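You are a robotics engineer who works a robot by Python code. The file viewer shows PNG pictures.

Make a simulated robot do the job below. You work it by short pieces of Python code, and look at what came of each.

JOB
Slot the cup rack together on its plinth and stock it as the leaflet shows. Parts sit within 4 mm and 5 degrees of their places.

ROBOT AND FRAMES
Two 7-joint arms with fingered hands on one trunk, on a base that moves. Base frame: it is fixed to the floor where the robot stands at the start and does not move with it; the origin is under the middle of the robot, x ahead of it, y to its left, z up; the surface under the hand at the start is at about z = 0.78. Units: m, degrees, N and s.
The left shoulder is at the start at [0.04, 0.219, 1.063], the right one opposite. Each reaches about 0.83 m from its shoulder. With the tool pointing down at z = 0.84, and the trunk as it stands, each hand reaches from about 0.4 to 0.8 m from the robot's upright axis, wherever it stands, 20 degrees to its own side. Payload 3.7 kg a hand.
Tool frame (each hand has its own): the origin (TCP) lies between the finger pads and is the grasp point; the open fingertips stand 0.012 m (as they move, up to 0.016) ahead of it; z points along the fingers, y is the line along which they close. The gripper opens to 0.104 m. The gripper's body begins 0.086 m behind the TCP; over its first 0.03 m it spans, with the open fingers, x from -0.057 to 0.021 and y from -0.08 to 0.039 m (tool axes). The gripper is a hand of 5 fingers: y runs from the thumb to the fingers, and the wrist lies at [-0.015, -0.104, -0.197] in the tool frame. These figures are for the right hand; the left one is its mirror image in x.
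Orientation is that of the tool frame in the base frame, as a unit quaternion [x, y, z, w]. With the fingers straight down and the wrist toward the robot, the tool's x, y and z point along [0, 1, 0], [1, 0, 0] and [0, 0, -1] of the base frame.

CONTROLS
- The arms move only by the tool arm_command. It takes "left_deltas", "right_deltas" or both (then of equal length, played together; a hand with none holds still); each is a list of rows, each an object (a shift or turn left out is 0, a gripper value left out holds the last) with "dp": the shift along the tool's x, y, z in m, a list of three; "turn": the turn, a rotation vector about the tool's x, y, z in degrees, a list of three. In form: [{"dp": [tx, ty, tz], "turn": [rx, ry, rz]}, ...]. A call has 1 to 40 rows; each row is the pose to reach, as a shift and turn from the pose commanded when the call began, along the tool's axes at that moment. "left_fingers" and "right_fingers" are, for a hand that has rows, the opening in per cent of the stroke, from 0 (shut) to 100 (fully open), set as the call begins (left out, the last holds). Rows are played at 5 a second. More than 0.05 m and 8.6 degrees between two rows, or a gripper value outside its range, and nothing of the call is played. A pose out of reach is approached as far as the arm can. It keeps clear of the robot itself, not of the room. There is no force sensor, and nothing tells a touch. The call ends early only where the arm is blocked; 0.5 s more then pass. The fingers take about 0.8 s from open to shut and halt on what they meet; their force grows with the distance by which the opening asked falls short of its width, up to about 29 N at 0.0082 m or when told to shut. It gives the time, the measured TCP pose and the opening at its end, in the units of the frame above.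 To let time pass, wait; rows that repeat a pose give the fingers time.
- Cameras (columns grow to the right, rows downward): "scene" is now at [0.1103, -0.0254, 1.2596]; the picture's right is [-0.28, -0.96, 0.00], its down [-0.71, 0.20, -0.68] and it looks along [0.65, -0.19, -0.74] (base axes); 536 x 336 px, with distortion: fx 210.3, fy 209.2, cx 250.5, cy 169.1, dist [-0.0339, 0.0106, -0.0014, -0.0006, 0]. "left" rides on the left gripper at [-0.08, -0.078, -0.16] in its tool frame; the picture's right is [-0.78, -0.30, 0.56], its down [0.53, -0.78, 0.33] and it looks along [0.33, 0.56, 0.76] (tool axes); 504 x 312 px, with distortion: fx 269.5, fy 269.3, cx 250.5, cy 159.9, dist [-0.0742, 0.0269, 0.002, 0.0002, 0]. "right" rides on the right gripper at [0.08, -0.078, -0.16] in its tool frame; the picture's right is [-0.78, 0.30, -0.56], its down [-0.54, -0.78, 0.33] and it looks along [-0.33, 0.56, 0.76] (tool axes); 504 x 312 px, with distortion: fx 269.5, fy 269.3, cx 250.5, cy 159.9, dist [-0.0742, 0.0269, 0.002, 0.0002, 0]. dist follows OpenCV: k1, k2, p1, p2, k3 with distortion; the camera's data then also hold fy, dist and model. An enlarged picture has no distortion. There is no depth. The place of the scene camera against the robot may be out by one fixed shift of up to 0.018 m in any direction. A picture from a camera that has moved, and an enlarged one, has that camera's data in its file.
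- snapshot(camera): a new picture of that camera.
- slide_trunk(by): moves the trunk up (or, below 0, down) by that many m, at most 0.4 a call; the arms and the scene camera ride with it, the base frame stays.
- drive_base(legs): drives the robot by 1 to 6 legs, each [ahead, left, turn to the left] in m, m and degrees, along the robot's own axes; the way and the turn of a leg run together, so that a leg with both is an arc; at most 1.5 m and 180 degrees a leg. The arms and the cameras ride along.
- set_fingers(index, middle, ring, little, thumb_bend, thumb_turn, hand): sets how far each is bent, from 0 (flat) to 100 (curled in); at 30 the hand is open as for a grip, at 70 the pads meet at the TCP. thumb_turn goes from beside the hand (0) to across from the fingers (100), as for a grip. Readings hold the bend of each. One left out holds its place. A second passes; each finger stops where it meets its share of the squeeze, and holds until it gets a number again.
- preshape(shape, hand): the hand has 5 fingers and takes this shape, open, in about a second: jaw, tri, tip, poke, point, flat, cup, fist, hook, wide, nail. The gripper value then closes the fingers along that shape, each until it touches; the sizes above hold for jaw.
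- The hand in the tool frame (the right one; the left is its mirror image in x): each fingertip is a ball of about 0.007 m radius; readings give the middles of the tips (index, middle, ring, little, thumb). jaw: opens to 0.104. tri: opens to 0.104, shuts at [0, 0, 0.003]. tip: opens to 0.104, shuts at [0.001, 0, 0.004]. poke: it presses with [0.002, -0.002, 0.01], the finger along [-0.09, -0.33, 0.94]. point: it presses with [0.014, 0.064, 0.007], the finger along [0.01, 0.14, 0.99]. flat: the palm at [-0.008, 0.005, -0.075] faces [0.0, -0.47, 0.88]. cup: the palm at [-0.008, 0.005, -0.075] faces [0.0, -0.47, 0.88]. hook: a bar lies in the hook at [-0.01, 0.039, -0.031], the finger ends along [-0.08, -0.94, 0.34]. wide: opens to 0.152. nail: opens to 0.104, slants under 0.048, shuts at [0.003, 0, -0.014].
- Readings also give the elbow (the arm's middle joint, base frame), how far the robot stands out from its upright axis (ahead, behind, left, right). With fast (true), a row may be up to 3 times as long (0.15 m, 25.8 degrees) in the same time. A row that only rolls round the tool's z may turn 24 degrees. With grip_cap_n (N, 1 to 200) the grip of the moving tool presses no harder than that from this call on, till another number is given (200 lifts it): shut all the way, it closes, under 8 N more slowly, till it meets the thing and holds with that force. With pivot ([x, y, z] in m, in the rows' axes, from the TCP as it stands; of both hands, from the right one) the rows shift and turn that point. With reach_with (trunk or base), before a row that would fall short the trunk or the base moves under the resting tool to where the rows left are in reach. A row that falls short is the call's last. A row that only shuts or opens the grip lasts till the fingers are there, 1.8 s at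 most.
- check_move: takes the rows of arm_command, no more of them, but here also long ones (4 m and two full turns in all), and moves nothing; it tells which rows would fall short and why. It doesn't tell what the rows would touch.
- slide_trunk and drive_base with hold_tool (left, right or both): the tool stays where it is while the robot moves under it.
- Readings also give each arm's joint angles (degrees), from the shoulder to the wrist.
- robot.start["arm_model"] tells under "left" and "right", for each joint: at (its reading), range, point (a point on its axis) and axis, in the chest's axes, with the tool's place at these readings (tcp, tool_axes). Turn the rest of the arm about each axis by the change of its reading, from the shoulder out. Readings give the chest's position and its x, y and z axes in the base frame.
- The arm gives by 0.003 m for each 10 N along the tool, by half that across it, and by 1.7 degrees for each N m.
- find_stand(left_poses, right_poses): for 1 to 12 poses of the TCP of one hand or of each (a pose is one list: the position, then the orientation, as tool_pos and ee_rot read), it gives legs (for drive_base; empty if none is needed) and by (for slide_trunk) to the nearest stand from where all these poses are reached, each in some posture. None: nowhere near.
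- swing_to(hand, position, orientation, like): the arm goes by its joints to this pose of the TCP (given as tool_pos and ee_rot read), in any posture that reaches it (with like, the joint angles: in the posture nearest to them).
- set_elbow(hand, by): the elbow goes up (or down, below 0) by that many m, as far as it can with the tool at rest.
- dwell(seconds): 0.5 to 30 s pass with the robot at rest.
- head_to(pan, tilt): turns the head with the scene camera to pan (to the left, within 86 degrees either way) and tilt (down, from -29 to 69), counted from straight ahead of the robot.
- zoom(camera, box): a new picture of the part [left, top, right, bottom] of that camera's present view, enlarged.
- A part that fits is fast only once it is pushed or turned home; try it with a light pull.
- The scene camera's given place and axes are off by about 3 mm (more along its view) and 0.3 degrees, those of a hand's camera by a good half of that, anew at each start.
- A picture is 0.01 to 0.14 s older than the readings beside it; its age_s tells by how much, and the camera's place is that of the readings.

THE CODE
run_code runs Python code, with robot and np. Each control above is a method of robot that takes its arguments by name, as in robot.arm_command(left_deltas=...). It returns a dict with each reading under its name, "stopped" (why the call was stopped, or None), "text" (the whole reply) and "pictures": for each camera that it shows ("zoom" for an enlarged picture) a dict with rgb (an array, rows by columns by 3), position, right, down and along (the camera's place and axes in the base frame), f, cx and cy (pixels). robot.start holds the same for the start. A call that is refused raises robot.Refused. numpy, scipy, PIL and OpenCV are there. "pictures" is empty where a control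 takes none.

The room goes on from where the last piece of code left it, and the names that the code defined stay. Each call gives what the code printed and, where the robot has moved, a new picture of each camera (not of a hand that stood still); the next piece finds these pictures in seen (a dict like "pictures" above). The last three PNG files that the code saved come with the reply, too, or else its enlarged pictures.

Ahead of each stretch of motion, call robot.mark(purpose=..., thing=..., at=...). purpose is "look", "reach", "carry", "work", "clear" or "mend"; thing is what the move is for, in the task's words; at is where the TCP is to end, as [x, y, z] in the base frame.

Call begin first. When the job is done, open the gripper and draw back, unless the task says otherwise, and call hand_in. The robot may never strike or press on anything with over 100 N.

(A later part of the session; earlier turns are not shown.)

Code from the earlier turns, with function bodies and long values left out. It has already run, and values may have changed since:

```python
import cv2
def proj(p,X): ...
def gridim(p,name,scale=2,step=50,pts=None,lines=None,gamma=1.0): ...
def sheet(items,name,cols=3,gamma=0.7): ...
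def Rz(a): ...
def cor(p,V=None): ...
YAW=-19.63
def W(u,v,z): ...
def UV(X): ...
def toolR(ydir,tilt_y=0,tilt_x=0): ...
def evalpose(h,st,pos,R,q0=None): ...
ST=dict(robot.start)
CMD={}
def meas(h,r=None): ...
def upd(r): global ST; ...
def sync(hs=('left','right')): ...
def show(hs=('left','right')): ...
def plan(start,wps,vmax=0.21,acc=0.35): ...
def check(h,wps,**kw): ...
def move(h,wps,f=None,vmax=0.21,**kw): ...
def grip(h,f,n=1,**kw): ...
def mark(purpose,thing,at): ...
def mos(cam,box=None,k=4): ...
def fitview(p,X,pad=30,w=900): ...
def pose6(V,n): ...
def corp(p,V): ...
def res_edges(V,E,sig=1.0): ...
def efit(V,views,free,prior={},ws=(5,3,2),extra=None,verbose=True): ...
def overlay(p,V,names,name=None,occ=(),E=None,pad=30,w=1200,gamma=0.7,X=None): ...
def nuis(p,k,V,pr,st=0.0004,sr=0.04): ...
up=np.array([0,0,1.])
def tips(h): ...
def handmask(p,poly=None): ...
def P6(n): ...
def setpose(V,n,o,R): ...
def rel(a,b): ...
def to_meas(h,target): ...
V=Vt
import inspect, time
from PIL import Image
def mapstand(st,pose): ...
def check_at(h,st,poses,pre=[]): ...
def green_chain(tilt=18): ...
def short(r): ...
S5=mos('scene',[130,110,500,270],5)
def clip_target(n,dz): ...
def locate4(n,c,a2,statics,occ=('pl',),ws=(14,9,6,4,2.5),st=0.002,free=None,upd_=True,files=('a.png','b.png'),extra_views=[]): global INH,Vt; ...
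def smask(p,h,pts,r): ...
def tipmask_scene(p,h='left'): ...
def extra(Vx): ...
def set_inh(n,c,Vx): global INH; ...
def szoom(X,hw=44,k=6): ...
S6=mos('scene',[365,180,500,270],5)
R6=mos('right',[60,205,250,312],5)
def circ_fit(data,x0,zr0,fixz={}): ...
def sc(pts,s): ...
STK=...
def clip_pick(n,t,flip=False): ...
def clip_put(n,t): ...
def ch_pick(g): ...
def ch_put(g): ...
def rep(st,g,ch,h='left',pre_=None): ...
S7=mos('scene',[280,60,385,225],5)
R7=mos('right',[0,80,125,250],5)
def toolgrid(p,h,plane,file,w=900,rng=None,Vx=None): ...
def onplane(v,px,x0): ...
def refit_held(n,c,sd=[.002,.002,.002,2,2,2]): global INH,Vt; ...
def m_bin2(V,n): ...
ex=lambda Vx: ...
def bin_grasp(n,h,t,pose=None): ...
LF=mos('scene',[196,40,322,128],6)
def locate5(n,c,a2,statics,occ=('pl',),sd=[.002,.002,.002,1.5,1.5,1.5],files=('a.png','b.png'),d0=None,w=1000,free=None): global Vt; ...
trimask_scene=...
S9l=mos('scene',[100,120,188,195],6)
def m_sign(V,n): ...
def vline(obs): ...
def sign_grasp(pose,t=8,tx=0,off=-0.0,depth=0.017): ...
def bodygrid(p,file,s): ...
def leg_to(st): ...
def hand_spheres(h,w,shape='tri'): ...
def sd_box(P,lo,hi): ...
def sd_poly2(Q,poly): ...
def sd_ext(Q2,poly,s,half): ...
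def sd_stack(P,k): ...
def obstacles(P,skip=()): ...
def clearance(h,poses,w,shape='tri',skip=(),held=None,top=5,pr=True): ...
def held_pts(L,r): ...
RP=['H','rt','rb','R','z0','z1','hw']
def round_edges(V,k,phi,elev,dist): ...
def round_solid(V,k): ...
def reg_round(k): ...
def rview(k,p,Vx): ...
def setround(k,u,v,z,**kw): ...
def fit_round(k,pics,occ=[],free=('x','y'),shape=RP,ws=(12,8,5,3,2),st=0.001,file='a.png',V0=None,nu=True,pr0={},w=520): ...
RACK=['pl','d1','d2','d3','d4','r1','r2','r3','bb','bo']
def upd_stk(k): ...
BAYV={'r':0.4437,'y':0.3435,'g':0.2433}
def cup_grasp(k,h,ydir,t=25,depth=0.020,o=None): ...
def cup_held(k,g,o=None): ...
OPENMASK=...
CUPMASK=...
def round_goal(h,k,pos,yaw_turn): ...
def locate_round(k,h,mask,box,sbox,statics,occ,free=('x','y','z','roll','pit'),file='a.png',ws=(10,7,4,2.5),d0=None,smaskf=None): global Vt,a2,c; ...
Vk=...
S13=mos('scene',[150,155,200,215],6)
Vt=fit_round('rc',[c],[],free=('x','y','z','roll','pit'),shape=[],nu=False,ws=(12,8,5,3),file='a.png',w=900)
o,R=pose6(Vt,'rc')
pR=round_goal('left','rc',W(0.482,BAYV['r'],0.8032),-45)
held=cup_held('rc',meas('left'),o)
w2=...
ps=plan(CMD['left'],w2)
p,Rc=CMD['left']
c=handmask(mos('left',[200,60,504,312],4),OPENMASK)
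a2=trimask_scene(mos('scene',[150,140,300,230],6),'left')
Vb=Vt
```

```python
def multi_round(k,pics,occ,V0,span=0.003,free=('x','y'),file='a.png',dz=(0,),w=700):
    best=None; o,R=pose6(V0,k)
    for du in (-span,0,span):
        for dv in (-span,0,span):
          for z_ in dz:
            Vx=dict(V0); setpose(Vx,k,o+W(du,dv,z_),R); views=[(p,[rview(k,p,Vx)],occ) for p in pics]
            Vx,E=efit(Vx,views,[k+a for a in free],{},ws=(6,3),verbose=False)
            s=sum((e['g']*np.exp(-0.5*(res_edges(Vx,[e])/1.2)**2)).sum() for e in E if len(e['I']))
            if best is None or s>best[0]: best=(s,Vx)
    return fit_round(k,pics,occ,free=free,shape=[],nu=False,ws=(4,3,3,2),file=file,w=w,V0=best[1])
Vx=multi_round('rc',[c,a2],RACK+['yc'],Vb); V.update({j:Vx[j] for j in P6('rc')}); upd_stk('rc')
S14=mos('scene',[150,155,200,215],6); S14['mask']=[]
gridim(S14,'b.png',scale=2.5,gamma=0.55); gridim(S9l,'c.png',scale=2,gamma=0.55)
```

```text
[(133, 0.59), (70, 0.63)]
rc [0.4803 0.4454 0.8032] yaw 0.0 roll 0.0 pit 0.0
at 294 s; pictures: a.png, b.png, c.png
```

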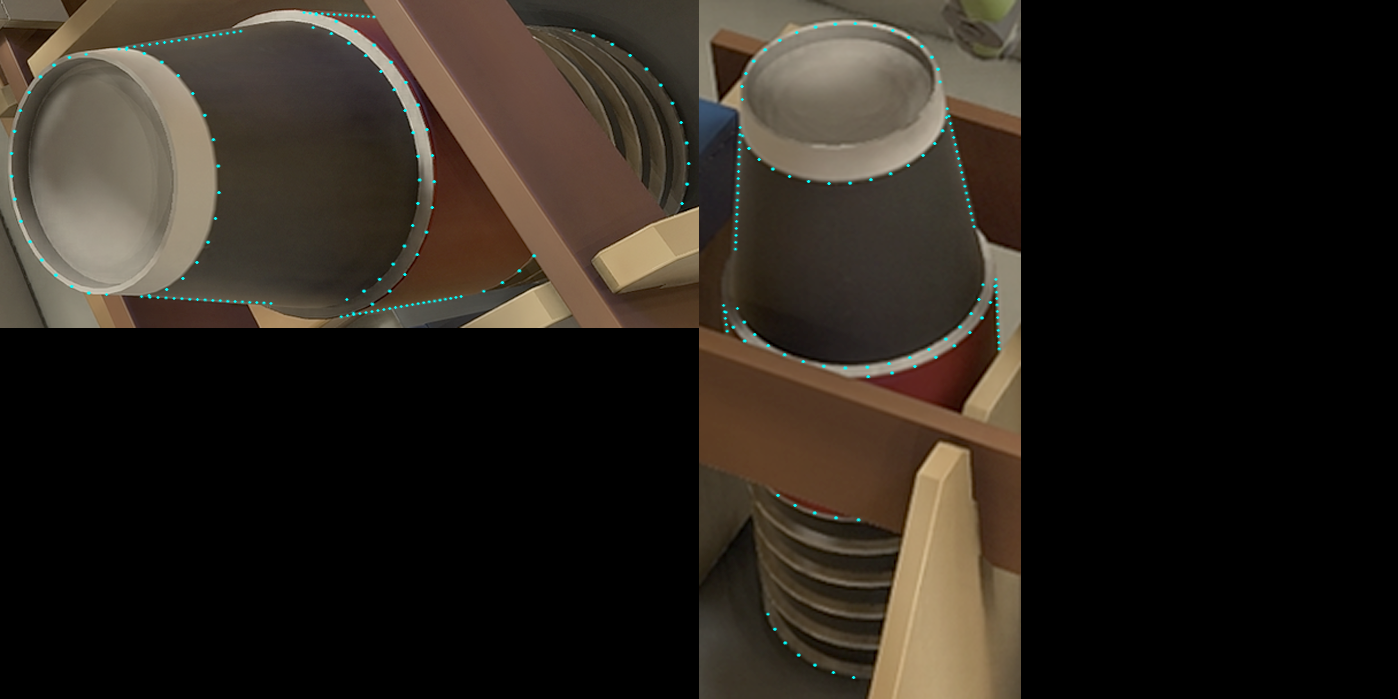

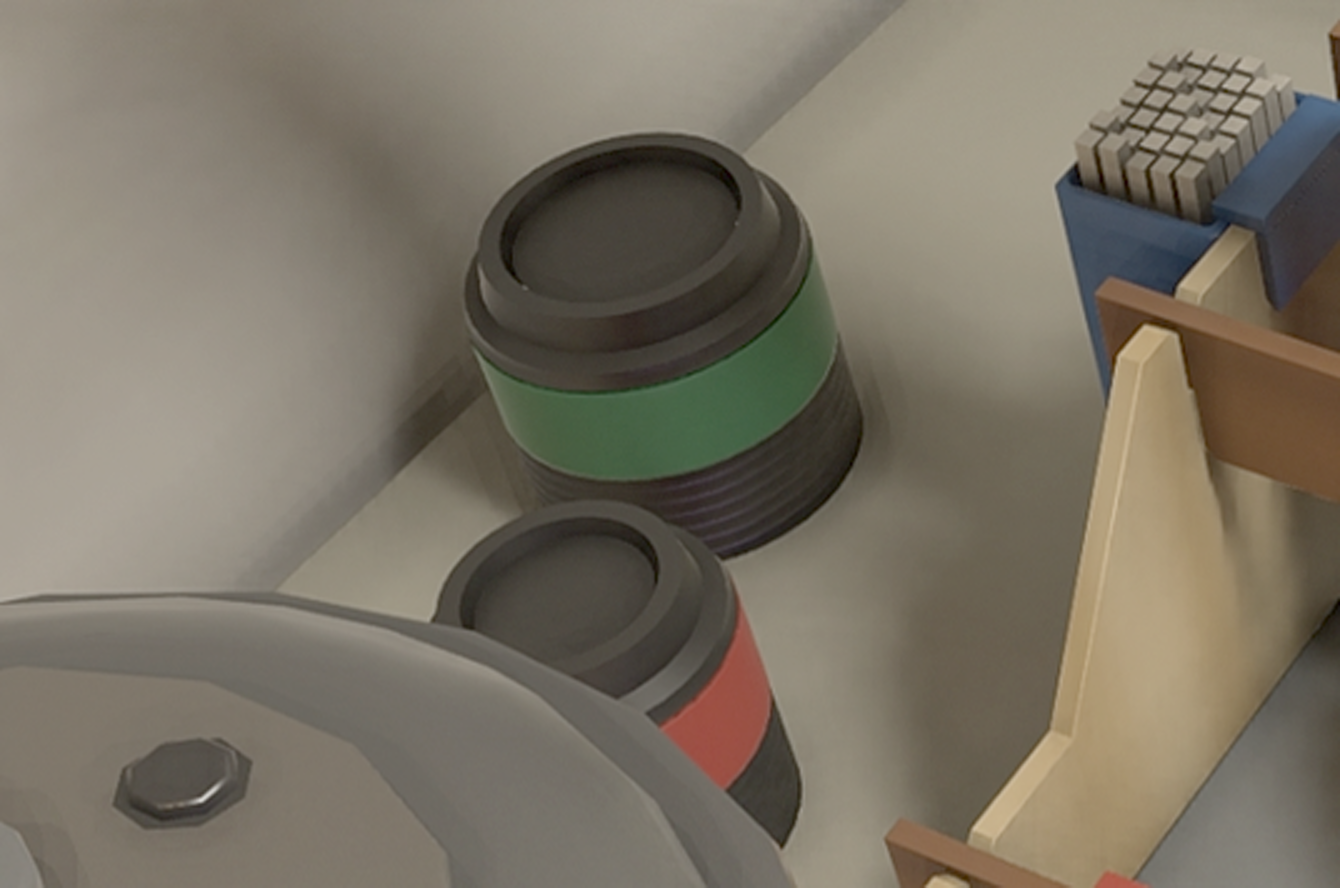

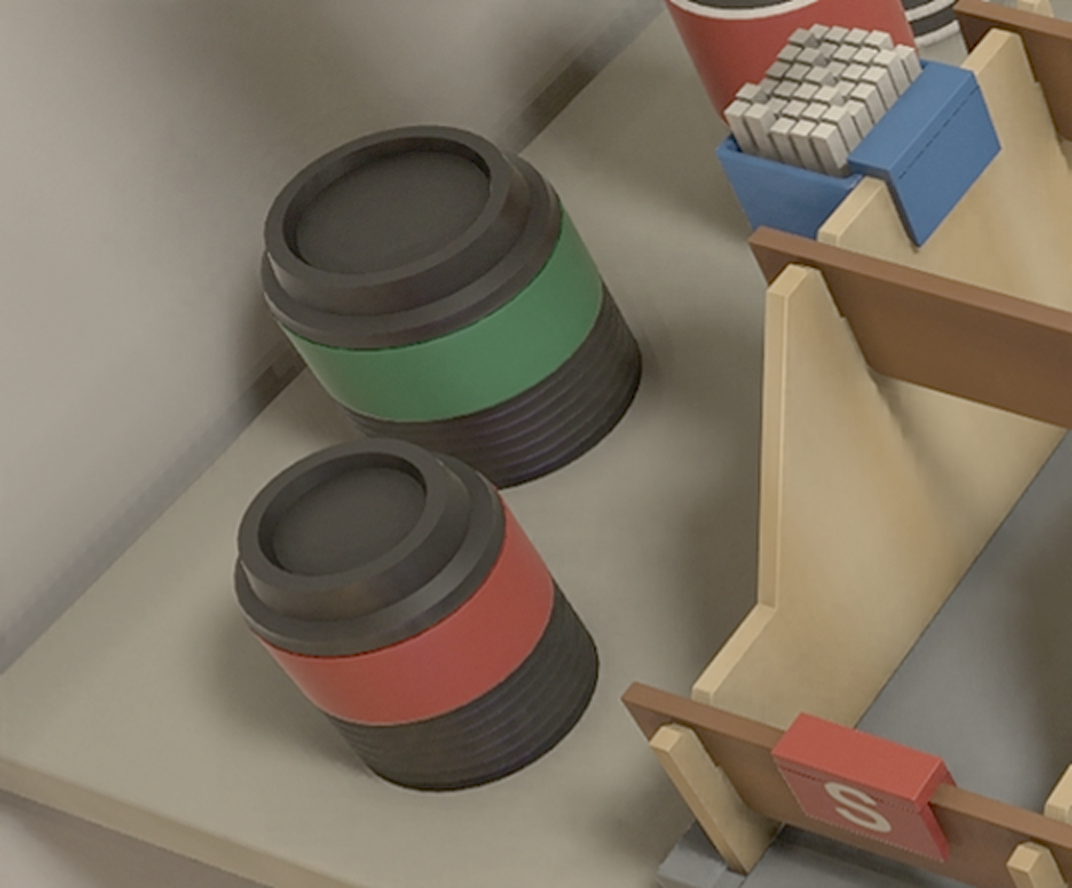

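```python
S9l['mask']=[]; S14['mask']=[np.array([[0,232],[100,232],[190,250],[260,285],[320,350],[320,400],[0,400]],float)]
setround('yl',0.4424,-0.5292,0.779,H=0.0805,rt=0.031,rb=0.0255,R=0.0385,z0=0.0315,z1=0.063,hw=0)
R6['mask']=[np.array([[690,420],[760,300],[943,200],[943,534],[700,534]],float)]
Vx=fit_round('yl',[S6,R6],['gc'],shape=['H','rt','rb','R','z0','z1'],ws=(8,5,3,2),file=None); V.update({k:Vx[k] for k in Vx if k.startswith('yl')}); oy=[overlay(p,Vx,[rview('yl',p,Vx)],None,['gc'],w=450,pad=10) for p in (S6,R6)]
kw={a:V['yl_'+a] for a in RP}
setround('gl',0.4625,0.68,0.779,**{**kw,'rt':kw['rt']+0.003,'rb':kw['rb']+0.003,'R':kw['R']+0.003})
setround('rl',0.363,0.6145,0.779,**{**kw,'rt':kw['rt']-0.005,'rb':kw['rb']-0.005,'R':kw['R']-0.005})
for k,oc in (('rl',[]),('gl',['rl'])):
    Vx=multi_round(k,[S9l,S14],oc,V,span=0.004,file=None)
    Vx=fit_round(k,[S9l,S14],oc,shape=['rt','rb','R','H','z0','z1'],pr0={k+'_'+a:(kw[a],0.0004) for a in('H','z0','z1')},ws=(5,4,3,2),file=None,V0=Vx); V.update({j:Vx[j] for j in Vx if j.startswith(k)})
    oy+=[overlay(p,Vx,[rview(k,p,Vx)],None,oc,w=450,pad=10) for p in (S9l,S14)]
sheet(oy,'a.png',3,1.0)
for k in ('rl','yl','gl'): upd_stk(k)
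# rectified top view of the leaflet
src=np.float32(sc([(1016,712),(1386,784),(1321,1042),(966,963)],2.2)); s_=4000
dst=np.float32([[(0.3436+0.1709-v_)*s_+220,(0.435+0.11455-u_)*s_+40] for u_,v_ in [(0.435+0.11455,0.3436+0.1709),(0.435+0.11455,0.3436-0.1709),(0.435-0.11455,0.3436-0.1709),(0.435-0.11455,0.3436+0.1709)]])
im=cv2.warpPerspective(LF['rgb'],cv2.getPerspectiveTransform(src,dst),(1800,1000),flags=cv2.INTER_CUBIC); im=(255*(im/255.)**0.6).astype(np.uint8)
px=lambda u_,v_:(int(round((0.3436+0.1709-v_)*s_+220)),int(round((0.435+0.11455-u_)*s_+40)))
for j,v_ in BAYV.items():
    for k,u_ in ((j+'c',0.482),(j+'l',0.388)): cv2.circle(im,px(u_,v_),int(V[k+'_R']*s_),(0,255,255),1,cv2.LINE_AA); cv2.circle(im,px(u_,v_),int(V[k+'_rt']*s_),(255,0,255),1,cv2.LINE_AA)
    cv2.rectangle(im,px(0.3473,v_+.02),px(0.3343,v_-.02),(0,255,255),1)
for u_ in (0.3408,0.435,0.5292): cv2.line(im,px(u_,0.52),px(u_,0.167),(0,255,0),1)
for v_ in (0.4939,0.3937,0.2935,0.1933): cv2.line(im,px(0.33,v_),px(0.54,v_),(0,255,0),1)
for v_ in (0.4939,0.1933): cv2.rectangle(im,px(0.502,v_+.0065),px(0.462,v_-.0065),(0,255,255),1)
cv2.rectangle(im,px(0.5357,0.3437+.035),px(0.5227,0.3437-.035),(0,255,255),1)
Image.fromarray(im).save('b.png')
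```

```text
[(97, 0.99), (52, 0.96)]
yl [ 0.4424 -0.5286  0.779 ] yaw 0.0 roll 0.0 pit 0.0
{'H': np.float64(0.0826), 'rt': np.float64(0.0311), 'rb': np.float64(0.0261), 'R': np.float64(0.039), 'z0': np.float64(0.034), 'z1': np.float64(0.0651), 'hw': 0}
[(109, 0.94), (63, 0.54)]
rl [0.3627 0.6141 0.779 ] yaw 0.0 roll 0.0 pit 0.0
[(109, 0.96), (61, 0.98)]
rl [0.3624 0.6138 0.779 ] yaw 0.0 roll 0.0 pit 0.0
{'H': np.float64(0.0826), 'rt': np.float64(0.0261), 'rb': np.float64(0.021), 'R': np.float64(0.0339), 'z0': np.float64(0.0341), 'z1': np.float64(0.065), 'hw': 0}
[(106, 0.79), (103, 0.83)]
gl [0.4617 0.6813 0.779 ] yaw 0.0 roll 0.0 pit 0.0
[(105, 0.96), (101, 0.99)]
gl [0.4618 0.6813 0.779 ] yaw 0.0 roll 0.0 pit 0.0
{'H': np.float64(0.0826), 'rt': np.float64(0.0339), 'rb': np.float64(0.0289), 'R': np.float64(0.042), 'z0': np.float64(0.0342), 'z1': np.float64(0.0648), 'hw': 0}
at 294 s; pictures: a.png, b.png
```

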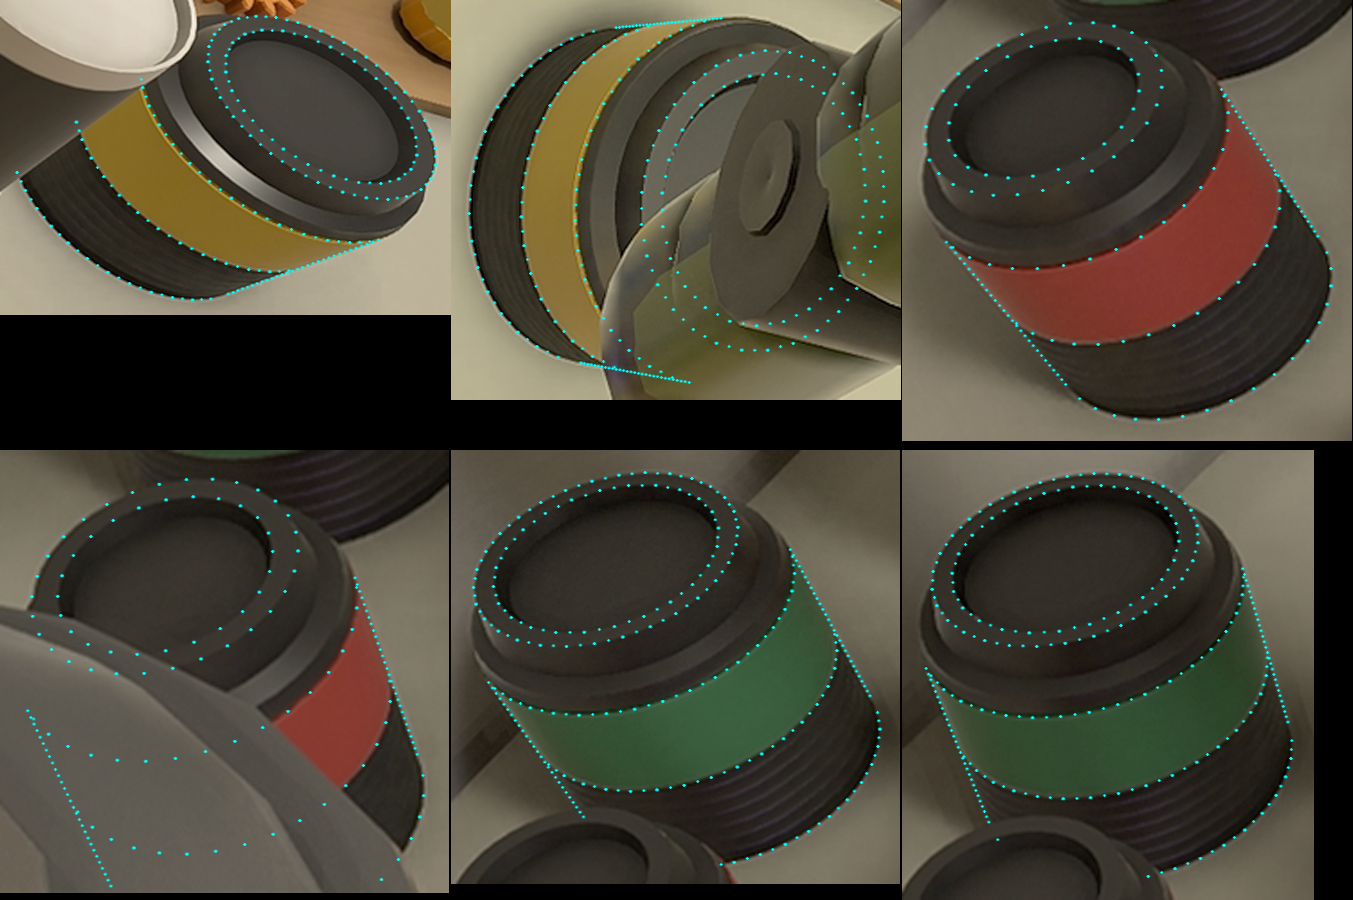

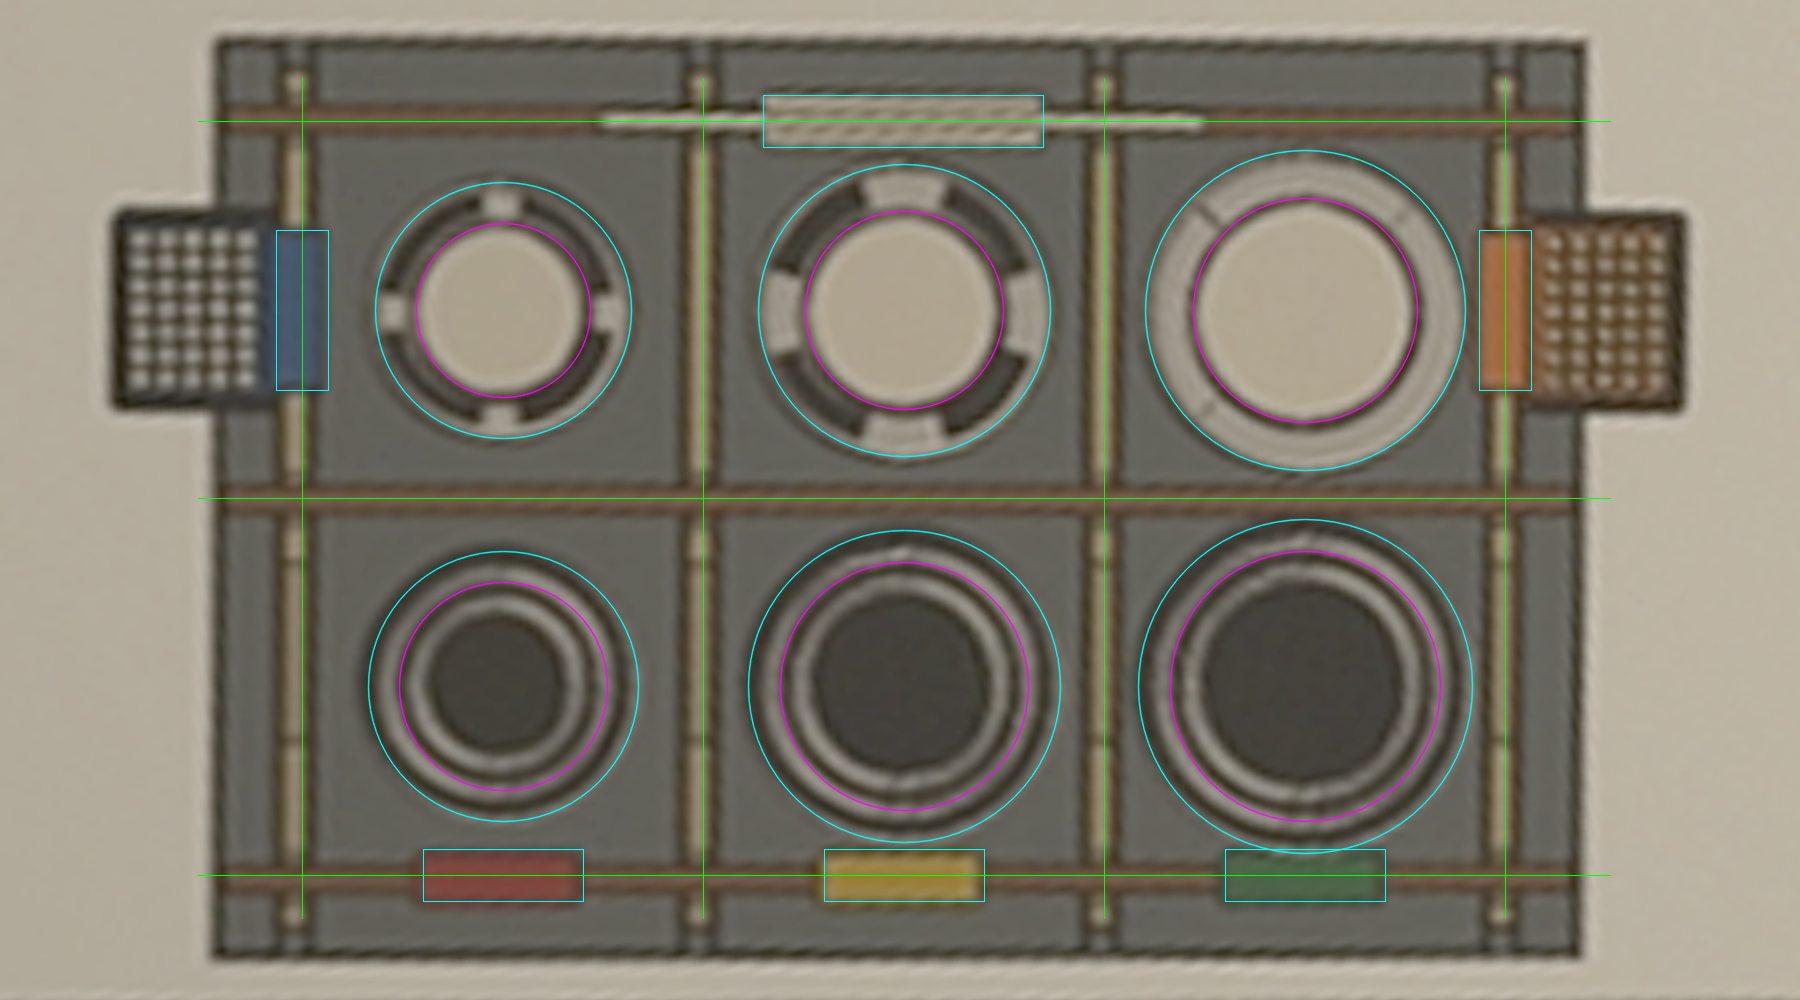

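```python
def hs2(h,yi,yth,shape='tip'):
    "spheres for index tip at +yi and thumb tip at -yth (mm)"
    P=np.interp(yi,[4,24,36,46,50,54],[33,41,45.5,47,47,43]); D=np.interp(yi,[4,24,36,46,50,54],[15,33,43,48.5,50.5,50])
    S=[]
    for x,mx,dy in {'tip':[(0,-10.5,0)],'tri':[(-8,-10.5,0),(9,11,3)]}[shape]:
        xp=x+(mx-x)*.52; xd=x+(mx-x)*.21
        S+=[(x,yi,4.3,7.7),((x+xd)/2,(yi+D)/2,-4,8),(xd,D+dy/3,-13,9.7),((xd+xp)/2,(D+P+dy)/2,-25,8.5),(xp,P+dy,-38,10.7),((xp+mx)/2,(P+31)/2+dy,-57,9.5)]
    S+=[(-10.5,31,-76,10.5),(11,35,-78,10.5),(31,30,-79,10.5),(49,22,-80,10.5)]
    cur=[(10.5,31,-57,9.5),(10,27,-37,10.7),(10,5,-33,9.5),(29,27,-59,9.5),(28,24,-40,10.7),(27,3,-38,9.5),(47,20,-62,9),(45,17,-47,10),(40,0,-46,9)]
    S+=cur if shape=='tip' else cur[3:]
    I=np.interp(yth,[10,37,49,60],[22,41.5,49,53]); M=np.interp(yth,[10,37,49,60],[33,40.4,43,44])
    S+=[(0,-yth+.5,4.3,9.3),(0,-(yth+I)/2,-7,9.8),(0,-I,-18,12),(-1.5,-(I+M)/2,-34,11.5),(-3,-M,-50,15),(-4,-35,-80,17),(-5,5,-95,19),(35,0,-95,19),(0,-25,-110,24),(30,-25,-110,24),(15,-62,-142,42),(15,-104,-197,62),(-80,-84,-166,24),(-45,-80,-160,10)]
    S=np.array(S,float)/1000
    if h=='right': S[:,0]*=-1
    return S
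STKsave=dict(STK)
def fin_stk(names):
    D=dict(STKsave)
    for k in names:
        H,rt,rb,RR,z0,z1,hw=[V[k+'_'+a] for a in RP]; z=0.8032
        D[k]=dict(c=(0.482 if k[1]=='c' else 0.388,BAYV[k[0]]),prof=[(z,RR),(z+z1,RR),(z+z1+0.001,rb),(z+H,rt)] if k[1]=='c' else [(z,RR),(z+z1+0.005,RR),(z+z1+0.008,rt+0.002),(z+H,rt)])
    return D
def lid_grasp(k,h,ydir,t,tx,depth,o):
    gR=toolR(ydir,t if h=='left' else -t,tx); return o+up*(V[k+'_H']-depth)-gR@np.array([0,0.0005,0.004]),gR
def lid_clear(k,h,ydir,t,tx,depth,dz,shape='tip',op=3.5,det=False):
    RR=V[k+'_R']*1000-0.5; cs=1/np.cos(np.radians(tx))
    S=hs2(h,(RR+4)*cs+op,(RR+5.5)*cs+op,shape); g=lid_grasp(k,h,ydir,t,tx,depth,W(0.3895 if k=='gl' else 0.388,BAYV[k[0]],0.8032+dz))
    P=np.concatenate([UV(S[:,:3]@g[1].T+g[0]+up*z) for z in (0,0.015,0.03,0.05)]); r=np.tile(S[:,3],4)
    D=obstacles(P,skip=(k,'lwall','bwall','table','shelf','leaflet','plinth')); best=min((float((d-r).min()),n,int(np.argmin(d-r))%len(S)) for n,d in D.items())
    return (round(best[0]*1000,1),best[1],tuple((S[best[2],:3]*1000).round().astype(int).tolist())) if det else best[0]*1000
STK.update(fin_stk(['gc','rl','yl','gl'])); t0=time.time()
for k in ('gl','yl','rl'):
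    res=[]
    for yd in list(range(-70,-19,5))+list(range(20,71,5)):
        for t in (-15,-8,0,8,15,25,35):
            for tx in (0,-4,-8):
                res.append((round(lid_clear(k,'left',yd,t,tx,0.015+0.045*np.tan(np.radians(-tx)),0.002),1),yd,t,tx))
    res.sort(reverse=True); print(k,[r for r in res if r[1]>0][:5],[r for r in res if r[1]<0][:5],round(time.time()-t0))
STK.update(STKsave)
```

```text
gl [(0.9, 45, -15, -4), (0.7, 45, -15, -8), (0.5, 45, -8, -8), (0.1, 50, -8, -4), (-0.3, 50, 0, -4)] [(-0.7, -45, 8, -8), (-1.8, -40, 8, -8), (-2.1, -40, 8, -4), (-2.1, -50, 8, -8), (-3.0, -45, 8, -4)] 3
yl [(2.6, 45, -15, -8), (2.0, 45, -8, -8), (1.7, 45, -8, -4), (1.4, 50, 0, -8), (1.3, 50, -8, -4)] [(-0.6, -40, 8, -4), (-0.7, -45, 8, -8), (-0.8, -40, 8, -8), (-1.4, -35, 8, -4), (-1.6, -50, 8, -8)] 6
rl [(4.9, 45, -8, -8), (4.2, 50, -8, -8), (3.7, 50, 0, -8), (3.7, 45, -8, -4), (3.5, 45, -15, -8)] [(1.7, -40, 8, -8), (-0.1, -40, 8, -4), (-0.1, -45, 8, -8), (-1.0, -35, 8, 0), (-1.0, -50, 8, -8)] 9
at 294 s; pictures: none, as the robot has not moved
```

```python
def lid_clear(k,h,ydir,t,tx,depth,dz,shape='tip',op=3.5,det=False,off=(0,0),n=1):
    RR=V[k+'_R']*1000-0.7; cs=1/np.cos(np.radians(tx))
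    S=hs2(h,(RR+4)*cs+op,(RR+5.5)*cs+op,shape); g=lid_grasp(k,h,ydir,t,tx,depth,W((0.3893 if k=='gl' else 0.388)+off[0],BAYV[k[0]]+off[1],0.8032+dz))
    P=np.concatenate([UV(S[:,:3]@g[1].T+g[0]+up*z) for z in (0,0.012,0.025,0.05)]); r=np.tile(S[:,3],4)
    D=obstacles(P,skip=(k,'lwall','bwall','table','shelf','leaflet','plinth')); best=sorted((float((d-r).min()),n_,int(np.argmin(d-r))%len(S)) for n_,d in D.items())
    return [(round(b[0]*1000,1),b[1],tuple((S[b[2],:3]*1000).round().astype(int).tolist())) for b in best[:n]] if det else best[0][0]*1000
from scipy.optimize import minimize
STK.update(fin_stk(['gc','rl','yl','gl'])); t0=time.time()
def dep(k,t,tx): return 0.0155+(V[k+'_R']+0.004)*abs(np.tan(np.radians(tx)))*np.cos(np.radians(t))
for k in ('gl','yl','rl'):
  for dz in (0.001,0.006):
    for y0,t0_ in ((45,-8),(-45,8),(-135,0),(135,0)):
        f=lambda x:-lid_clear(k,'left',x[0],x[1],np.clip(x[2],-12,12),dep(k,x[1],np.clip(x[2],-12,12)),dz)
        s=minimize(f,[y0,t0_,-5 if abs(y0)<90 else 5],method='Nelder-Mead',options=dict(initial_simplex=np.array([y0,t0_,-5 if abs(y0)<90 else 5])+np.r_[np.zeros((1,3)),np.diag([6,8,4])],maxfev=120,xatol=.3,fatol=.05))
        x=s.x; x[2]=np.clip(x[2],-12,12)
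        if -s.fun>-3: print(k,dz,x.round(0),lid_clear(k,'left',*x,dep(k,x[1],x[2]),dz,det=True,n=3))
STK.update(STKsave); print(time.time()-t0)
```

```text
gl 0.001 [48. -8. -4.] [(1.1, 'd3', (-2, 50, -13)), (1.2, 'r2', (-2, 50, -13)), (1.2, 'd4', (0, -50, 4))]
gl 0.001 [-45.   7. -10.] [(0.5, 'r1', (0, -50, -7)), (0.6, 'd4', (-5, 47, -38)), (0.7, 'r2', (45, 17, -47))]
gl 0.001 [-134.    7.    9.] [(-0.7, 'd3', (0, -50, -18)), (-0.7, 'd4', (45, 17, -47)), (-0.6, 'r2', (0, -50, 4))]
gl 0.001 [132.  -3.  12.] [(0.0, 'd4', (0, -51, 4)), (0.1, 'r2', (0, -51, 4)), (1.0, 'd3', (-2, 50, -13))]
gl 0.006 [47. -9. -6.] [(1.8, 'r2', (-2, 50, -13)), (1.8, 'd3', (-2, 50, -13)), (1.8, 'd4', (0, -50, 4))]
gl 0.006 [-45.   7. -12.] [(1.3, 'r1', (0, -51, -7)), (1.3, 'd3', (0, -51, 4)), (1.4, 'd4', (-2, 50, -13))]
gl 0.006 [-133.    5.    7.] [(-0.6, 'd4', (45, 17, -47)), (-0.6, 'd3', (0, -50, -18)), (-0.6, 'r2', (0, -50, 4))]
gl 0.006 [132.  -3.  12.] [(0.0, 'd4', (0, -51, 4)), (0.1, 'r2', (0, -51, 4)), (2.1, 'd3', (-1, 50, -4))]
yl 0.001 [47. -7. -6.] [(3.0, 'd3', (0, -47, 4)), (3.1, 'r1', (0, -47, 4)), (3.2, 'r2', (-2, 49, -13))]
yl 0.001 [-46.   6. -10.] [(1.2, 'd3', (-5, 47, -38)), (1.2, 'r2', (45, 17, -47)), (1.2, 'r1', (0, -48, -7))]
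yl 0.001 [-136.    8.   11.] [(1.6, 'd2', (0, -48, -18)), (1.6, 'd3', (45, 17, -47)), (1.6, 'r2', (0, -48, 4))]
yl 0.001 [133.  -2.  12.] [(2.5, 'd3', (0, -49, -18)), (2.6, 'r2', (0, -48, 4)), (2.6, 'd2', (-2, 49, -13))]
yl 0.006 [47. -6. -7.] [(3.6, 'r2', (-2, 49, -13)), (3.6, 'd3', (0, -47, 4)), (3.6, 'd2', (-2, 49, -13))]
yl 0.006 [-39.   7.  -6.] [(1.2, 'r1', (0, -47, 4)), (1.2, 'r2', (45, 17, -47)), (1.3, 'd3', (-5, 47, -38))]
yl 0.006 [-135.    6.   12.] [(2.0, 'd2', (0, -49, -18)), (2.1, 'r2', (0, -48, 4)), (2.1, 'd3', (45, 17, -47))]
yl 0.006 [133.  -0.  12.] [(2.8, 'r2', (0, -48, 4)), (2.8, 'd3', (0, -48, 4)), (4.2, 'd2', (-1, 48, -4))]
rl 0.001 [47. -6. -9.] [(6.2, 'd2', (0, -42, 4)), (6.2, 'd1', (-2, 46, -13)), (6.2, 'r1', (0, -44, -7))]
rl 0.001 [-43.   7. -11.] [(2.8, 'r2', (45, 17, -47)), (2.8, 'd2', (-5, 46, -38)), (2.8, 'r1', (0, -44, -7))]
rl 0.001 [-137.    8.    9.] [(3.8, 'd1', (-3, -42, -50)), (3.8, 'cr', (-1, 44, -4)), (4.0, 'd2', (45, 17, -47))]
rl 0.001 [134.  -2.  12.] [(5.1, 'd2', (0, -45, -18)), (5.1, 'r2', (0, -45, -18)), (5.5, 'd1', (-2, 46, -13))]
rl 0.006 [ 46.  -8. -11.] [(6.6, 'r1', (0, -42, 4)), (6.6, 'd2', (0, -42, 4)), (6.6, 'r2', (-2, 46, -13))]
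rl 0.006 [-43.   7. -12.] [(3.9, 'd2', (-5, 46, -38)), (3.9, 'r2', (45, 17, -47)), (3.9, 'cr', (0, -44, -7))]
rl 0.006 [-136.    7.   12.] [(4.7, 'cr', (-1, 44, -4)), (4.7, 'd1', (0, -45, -18)), (4.7, 'd2', (45, 17, -47))]
rl 0.006 [132.  -0.  12.] [(5.1, 'r2', (0, -45, -18)), (5.1, 'd2', (0, -45, -18)), (7.5, 'd1', (-1, 44, -4))]
10.125519275665283
at 294 s; pictures: none, as the robot has not moved
```

```python
def draw_spheres(p,h,S,pose,w=900,sel=None,Vx=None):
    q=cor(p) if Vx is None else corp(p,Vx); S=S[S[:,2]>-0.09] if sel is None else S[sel]; X=S[:,:3]@pose[1].T+pose[0]; v=fitview(q,X,25,w); im=(255*(v['rgb']/255.)**0.6).astype(np.uint8)
    for x,r in zip(X,S[:,3]):
        a=proj(v,x)[0]; d=x-v['position']; n1=np.cross(d,[0,0,1]); n1/=np.linalg.norm(n1); n2=np.cross(d,n1); n2/=np.linalg.norm(n2)
        ring=proj(v,[x+r*(n1*np.cos(t)+n2*np.sin(t)) for t in np.linspace(0,2*np.pi,30)]); cv2.polylines(im,[(ring*16).astype(np.int32)],True,(0,255,255),1,cv2.LINE_AA,4)
    return dict(rgb=im)
H1=mos('scene',[185,100,262,165],6); T_=np.array(ST['left_fingertips'])*1000
S_=hs2('left',T_[0,1],-T_[4,1],'tri')
# pose of the hand when S7/R7 were taken is kept in P_, R_ of the triangulation
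P7=(W(0.4954,-0.3102,0.925),toolR(-127.96,8)); S7_=hs2('left',36.3,37.2,'tip')
sheet([draw_spheres(H1,'left',S_,meas('left'),620),draw_spheres(S7,'left',S7_,P7,620),draw_spheres(R7,'left',S7_,P7,620)],'a.png',3,1.0)
P5=(W(0.3356,0.0898,0.9599),toolR(-82.9,30)); sheet([draw_spheres(S5,'left',hs2('left',53.9,59.6,'tip'),P5,800)],'b.png',1,1.0)
```

```text
at 294 s; pictures: a.png, b.png
```

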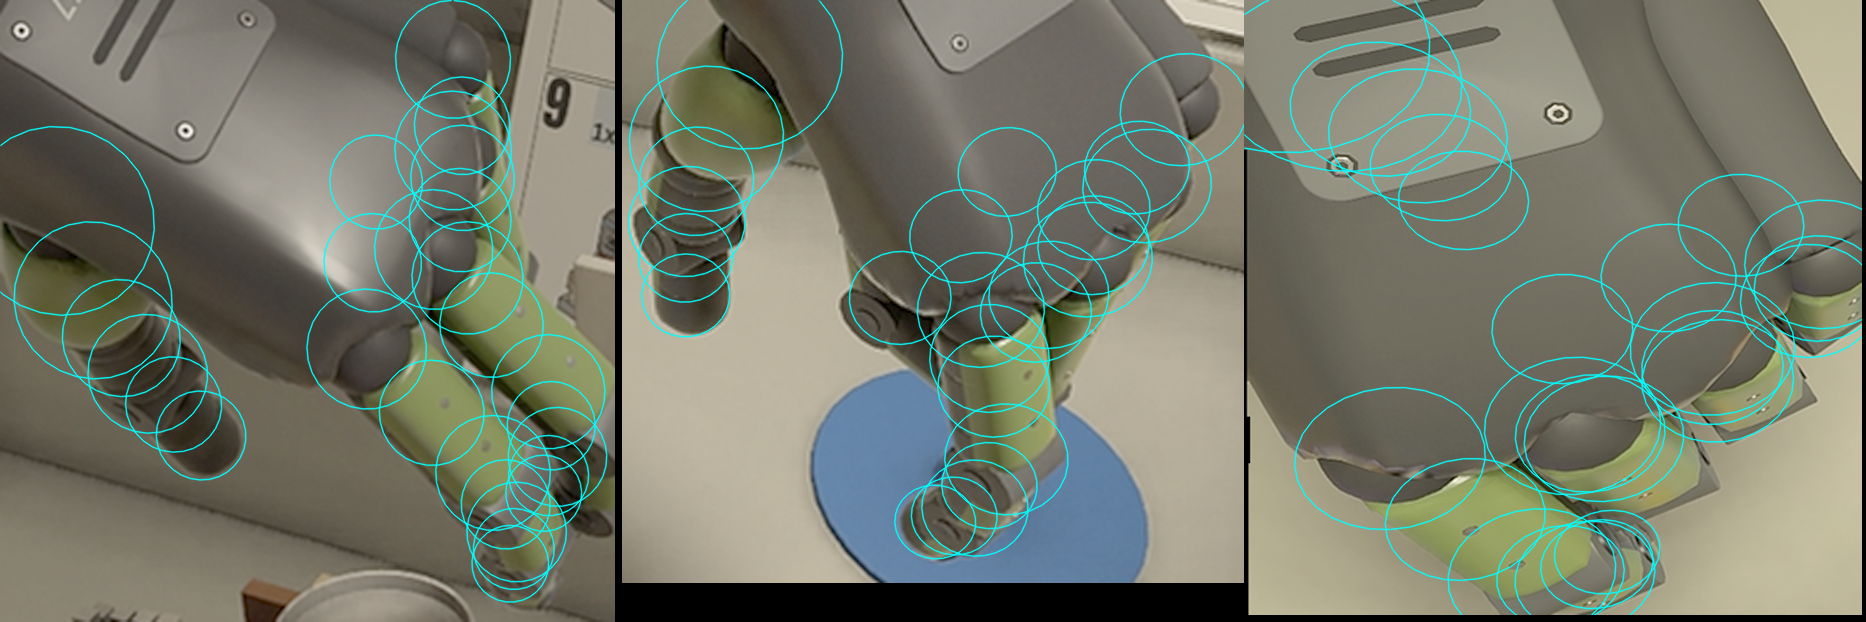

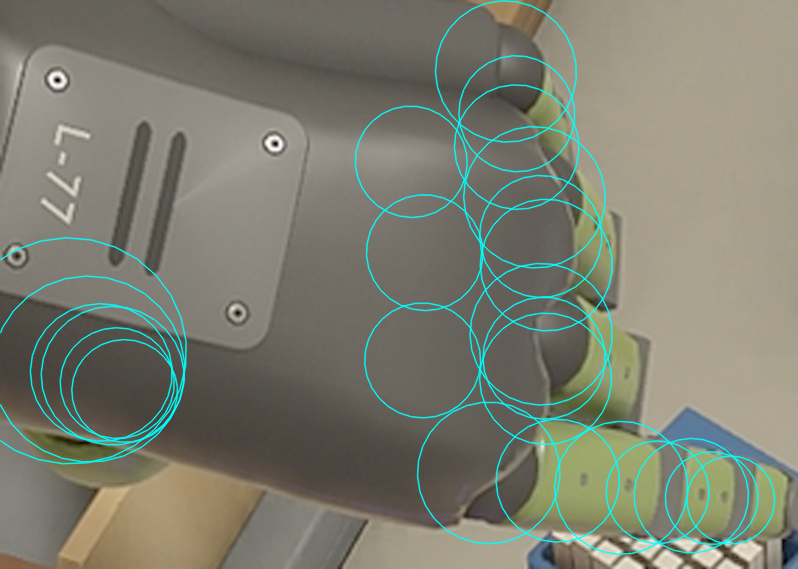

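```python
src=inspect.getsource(hs2).replace("cur=[(10.5,31,-57,9.5),(10,27,-37,10.7),(10,5,-33,9.5),(29,27,-59,9.5),(28,24,-40,10.7),(27,3,-38,9.5),(47,20,-62,9),(45,17,-47,10),(40,0,-46,9)]","cur=[(10.5,34,-57,9.5),(10,33,-36,10.7),(10,8,-30,9.5),(29,29,-59,9.5),(28,28,-39,10.7),(27,4,-35,9.5),(47,21,-62,9),(45,19,-47,10),(40,0,-44,9)]")
exec(src)
C_=(-0.05,0.125,10,.116)
def lg(k,h,yd,o=None,t=-8,tx=-4): return lid_grasp(k,h,yd,t,tx,dep(k,t,tx),pose6(V,k)[0] if o is None else o)
LIDT={k:W(0.3893 if k=='gl' else 0.388,BAYV[k[0]],0.8032) for k in('rl','yl','gl')}
def chain(g,p,hi=0.12): return [(g[0]+up*0.08,g[1]),g,(g[0]+up*hi,g[1]),(p[0]+up*(hi-0.02),p[1]),p,(p[0]+up*0.08,p[1])]
jobs={'gc':('right',cup_grasp('gc','right',30),cup_grasp('gc','right',90,o=W(0.482,BAYV['g'],0.8032)),0.19),
      'rl':('left',lg('rl','left',35),lg('rl','left',47,LIDT['rl']),0.12),'gl':('left',lg('gl','left',45),lg('gl','left',48,LIDT['gl']),0.12),
      'yl':('right',lg('yl','right',-40),lg('yl','right',-47,LIDT['yl']),0.13)}
for st in [C_,(-0.06,0.11,5,.116),(-0.04,0.14,12,.116)]:
    print(st)
    for k,(h,g_,p_,hi) in jobs.items():
        ch=chain(g_,p_,hi); pre_=[] if h=='right' else [mapstand(st,(W(0.40,0.52,1.06),toolR(-20,10)))]
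        o=[]
        for P_ in (g_,p_):
            q,e,el=evalpose(h,st,P_[0],P_[1],np.array([70,45,-80,100,50,-85,70.])); o.append((q.round(0).astype(int).tolist(),round(float(e),3),el.round(2).tolist()))
        print('  ',k,short(check_at(h,st,ch,pre_))[:110],o)
```

```text
(-0.05, 0.125, 10, 0.116)
   gc OK [([64, 116, -81, 116, 80, -30, -19], 0.0, [-0.03, -0.39, 1.23]), ([85, 25, -84, 94, 70, -53, -14], 0.0, [0.34, -0.15, 1.15])]
   rl OK [([54, 76, -76, 106, 36, -49, 80], 0.0, [-0.03, 0.66, 1.13]), ([65, 52, -84, 118, 28, -88, 108], 0.0, [0.1, 0.62, 1.09])]
   gl OK [([61, 59, -73, 75, 43, -50, 69], 0.0, [0.06, 0.63, 1.1]), ([83, 15, -106, 109, 44, -101, 138], 0.0, [0.24, 0.46, 1.13])]
   yl right hand would fall short: row 5 (row 5: the arm would meet the robot's body; short by 0.041 m and 0.0 degre [([51, 93, -85, 71, 75, -21, 50], 0.0, [0.08, -0.4, 1.18]), ([66, -22, -84, 59, 29, -114, 133], 0.016, [0.26, 0.1, 1.06])]
(-0.06, 0.11, 5, 0.116)
   gc OK [([69, 105, -80, 116, 73, -37, -13], 0.0, [-0.03, -0.42, 1.2]), ([85, 15, -85, 84, 73, -51, -20], 0.0, [0.31, -0.14, 1.15])]
   rl OK [([53, 83, -78, 105, 37, -44, 82], 0.0, [-0.02, 0.65, 1.15]), ([62, 60, -81, 119, 29, -86, 108], 0.0, [0.09, 0.61, 1.1])]
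   gl OK [([59, 66, -73, 74, 46, -47, 69], 0.0, [0.06, 0.62, 1.11]), ([82, 23, -106, 112, 43, -101, 139], 0.0, [0.24, 0.46, 1.13])]
   yl right hand would fall short: row 4, 5, 6 (row 4: joint 2 at its end (1 is at the shoulder); short by 0.043 m a [([55, 85, -80, 70, 67, -29, 53], 0.0, [0.07, -0.41, 1.15]), ([65, -22, -84, 59, 28, -114, 133], 0.074, [0.25, 0.05, 1.06])]
(-0.04, 0.14, 12, 0.116)
   gc OK [([61, 122, -82, 115, 89, -25, -27], 0.0, [-0.03, -0.37, 1.25]), ([84, 30, -84, 101, 68, -54, -11], 0.0, [0.35, -0.15, 1.15])]
   rl OK [([55, 74, -76, 108, 34, -51, 81], 0.0, [-0.02, 0.67, 1.12]), ([67, 48, -87, 118, 28, -91, 110], 0.0, [0.11, 0.62, 1.09])]
   gl OK [([61, 57, -74, 78, 41, -52, 72], 0.0, [0.06, 0.65, 1.09]), ([83, 10, -106, 108, 45, -102, 140], 0.0, [0.25, 0.46, 1.13])]
   yl OK [([48, 96, -86, 69, 86, -17, 43], 0.0, [0.1, -0.38, 1.19]), ([83, -21, -107, 65, 62, -105, 149], 0.0, [0.3, 0.12, 1.14])]
at 294 s; pictures: scene
```

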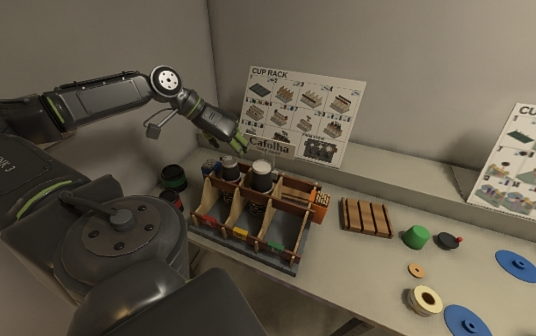

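```python
C_=(-0.06,0.09,5,.116)
for k in ('gc','rl','gl'):
    h,g_,p_,hi=jobs[k]; print(k,short(check_at(h,C_,chain(g_,p_,hi),[] if h=='right' else [mapstand(C_,(W(0.40,0.52,1.06),toolR(-20,10)))])))
print('hold',short(check_at('left',C_,[CMD['left']])), leg_to(C_))
mark('reach','green cup stack',jobs['gc'][1][0])
r=upd(robot.drive_base(legs=[leg_to(C_)],hold_tool='left')); print(r['text'][:200])
r=upd(robot.head_to(pan=8,tilt=50)); sync(); show()
```

```text
gc OK
rl OK
gl OK
hold OK [-0.00929925270028722, -0.0707057335267177, 35.47]
t: 299.5
left_tool_pos: [0.601, 0.256, 1.0196]
left_ee_rot: [0.963, -0.167, 0.209, 0.035]
left_gripper_width: 0.0626
left_shape: tri
left_bend: [46.0, 46.0, 95.0, 96.0, 46.0, 99.0]
left_fingertips: [[
left uv [0.4802 0.4433 1.0196] err mm [0. 0. 0.] deg [0. 0. 0.] w 0.0626 q [80.2, 57.0, -68.5, 75.5, 114.4, -72.9, -88.3] elb [0.12 0.59 1.15] bend [46.0, 46.0, 95.0, 96.0, 46.0, 99.0]
right uv [ 0.3564 -0.2772  1.089 ] err mm [0. 0. 0.] deg [0. 0. 0.] w 0.0727 q [132.3, 96.3, -106.2, 127.8, 80.7, -77.9, 1.0] elb [ 0.02 -0.44  1.16] bend [43.0, 43.0, 95.0, 96.0, 42.0, 99.0]
t 301.1 base [-0.0598  0.0942] 4.63 chest [-0.0584  0.0926  1.1751] out [0.602, 0.335, 0.544, 0.603]
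at 301 s; pictures: scene, right
```

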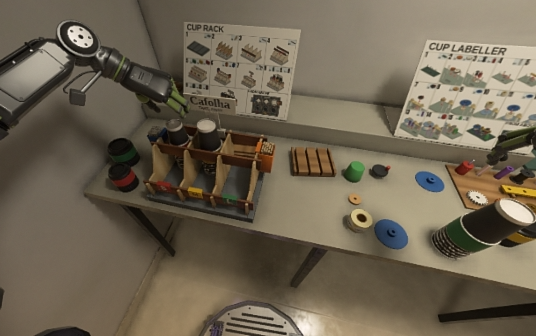

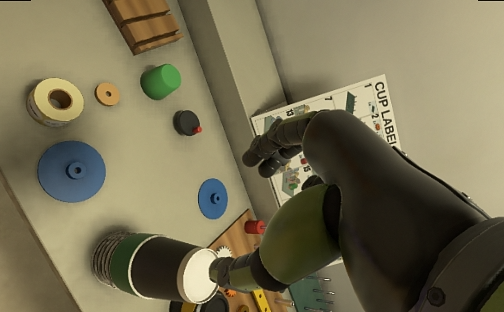

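```python
HAND='right'
c=handmask(mos('right',[80,215,240,312],5),OPENMASK); a2=mos('scene',[420,185,536,270],5); a2['mask']=[]
Vx=dict(V); pr={}; nuis(a2,'t1',Vx,pr); a2.pop('id'); c.pop('id',None)
Vk=multi_round('gc',[c],[],V,span=0.003,file='a.png'); Vs=multi_round('gc',[a2],[],V,span=0.003,file=None)
V.update({k:Vk[k] for k in P6('gc')}); upd_stk('gc')
gG=to_meas('right',cup_grasp('gc','right',30)); gG=(gG[0]+Rz(YAW+30)@[-0.0015,0,0],gG[1])
w1=[(gG[0]+up*0.075,gG[1],0.035),(gG[0],gG[1],0,0.09)]
clearance('right',plan(CMD['right'],w1),0.08); r=check('right',w1)
```

```text
[(207, 0.56)]
gc [ 0.3755 -0.3708  0.779 ] yaw 0.0 roll 0.0 pit 0.0
[(137, 0.72)]
gc [ 0.3749 -0.3701  0.779 ] yaw 0.0 roll 0.0 pit 0.0
[(6.3, 'gc', 'row 9.0', (8, 47, 4)), (161.5, 'yl', 'row 9.0', (0, -47, 4)), (167.6, 'table', 'row 9.0', (8, 47, 4)), (307.2, 'shelf', 'row 9.0', (-9, 47, 4)), (412.7, 'bo', 'row 0.0', (9, 54, -13))]
10 every row is in reach
right fingertips at the last pose, as now bent (base frame): [[0.266, -0.459, 0.955], [0.27, -0.474, 0.962], [0.219, -0.472, 1.022], [0.219, -0.481, 1.033], [0.183, -0.482, 0.959]]
at 301 s; pictures: scene, a.png
```

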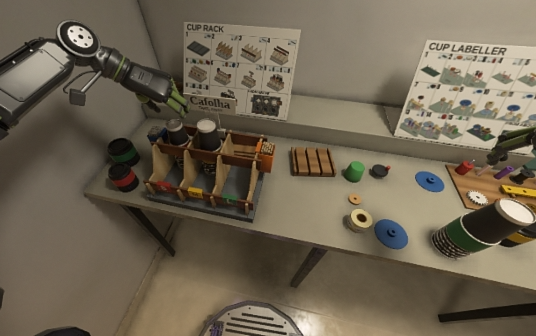

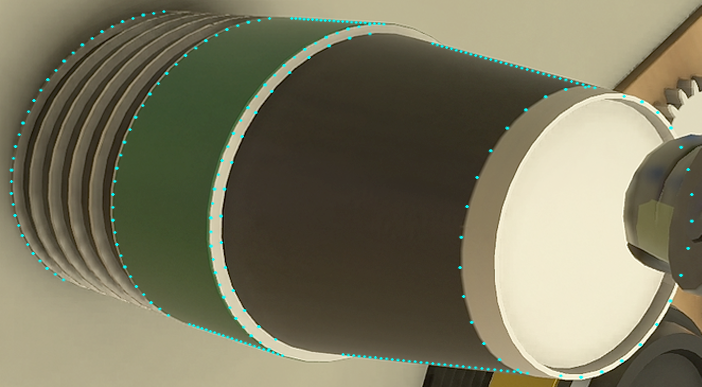

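```python
import inspect
print(gG, len(w1))
for w in w1: print(np.round(UV(w[0]),4))
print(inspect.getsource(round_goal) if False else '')
show()
```

```text
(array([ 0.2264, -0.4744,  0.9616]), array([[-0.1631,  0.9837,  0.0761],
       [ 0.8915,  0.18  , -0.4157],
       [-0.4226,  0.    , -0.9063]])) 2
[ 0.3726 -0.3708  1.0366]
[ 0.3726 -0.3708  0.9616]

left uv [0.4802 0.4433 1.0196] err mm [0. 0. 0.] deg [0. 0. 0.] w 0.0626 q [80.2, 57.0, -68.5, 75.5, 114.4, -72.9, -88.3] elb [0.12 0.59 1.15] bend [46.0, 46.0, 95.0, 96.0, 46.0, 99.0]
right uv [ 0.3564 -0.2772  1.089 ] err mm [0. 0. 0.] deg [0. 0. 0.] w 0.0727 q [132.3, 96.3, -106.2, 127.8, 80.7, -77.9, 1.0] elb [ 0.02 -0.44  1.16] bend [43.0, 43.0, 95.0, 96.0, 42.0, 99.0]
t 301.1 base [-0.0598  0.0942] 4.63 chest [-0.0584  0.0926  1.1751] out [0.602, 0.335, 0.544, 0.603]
at 301 s; pictures: none, as the robot has not moved
```

```python
mark('reach','green cup stack',gG[0])
move('right',w1,f=78)
grip('right',0,grip_cap_n=15)
show()
c=handmask(mos('right',[60,130,300,300],4),CUPMASK)
```

```text
left uv [0.4803 0.4426 1.0196] err mm [ 0.1 -0.7  0. ] deg [ 0.02  0.   -0.11] w 0.0626 q [80.2, 56.9, -68.5, 75.5, 114.3, -72.9, -88.3] elb [0.12 0.59 1.15] bend [46.0, 46.0, 95.0, 96.0, 46.0, 99.0]
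right uv [ 0.3725 -0.3706  0.9637] err mm [-0.1  0.2  2.1] deg [-0.27 -0.01 -0.17] w 0.0528 q [123.6, 108.4, -121.1, 119.2, 66.7, -54.5, -16.2] elb [-0.04 -0.43  1.12] bend [49.0, 51.0, 98.0, 100.0, 50.0, 100.0]
t 305.9 base [-0.0598  0.0942] 4.63 chest [-0.0585  0.0922  1.1751] out [0.602, 0.335, 0.543, 0.589]
at 306 s; pictures: scene, right, 2005_zoom.png, 2006_zoom.png, 2007_zoom.png
```

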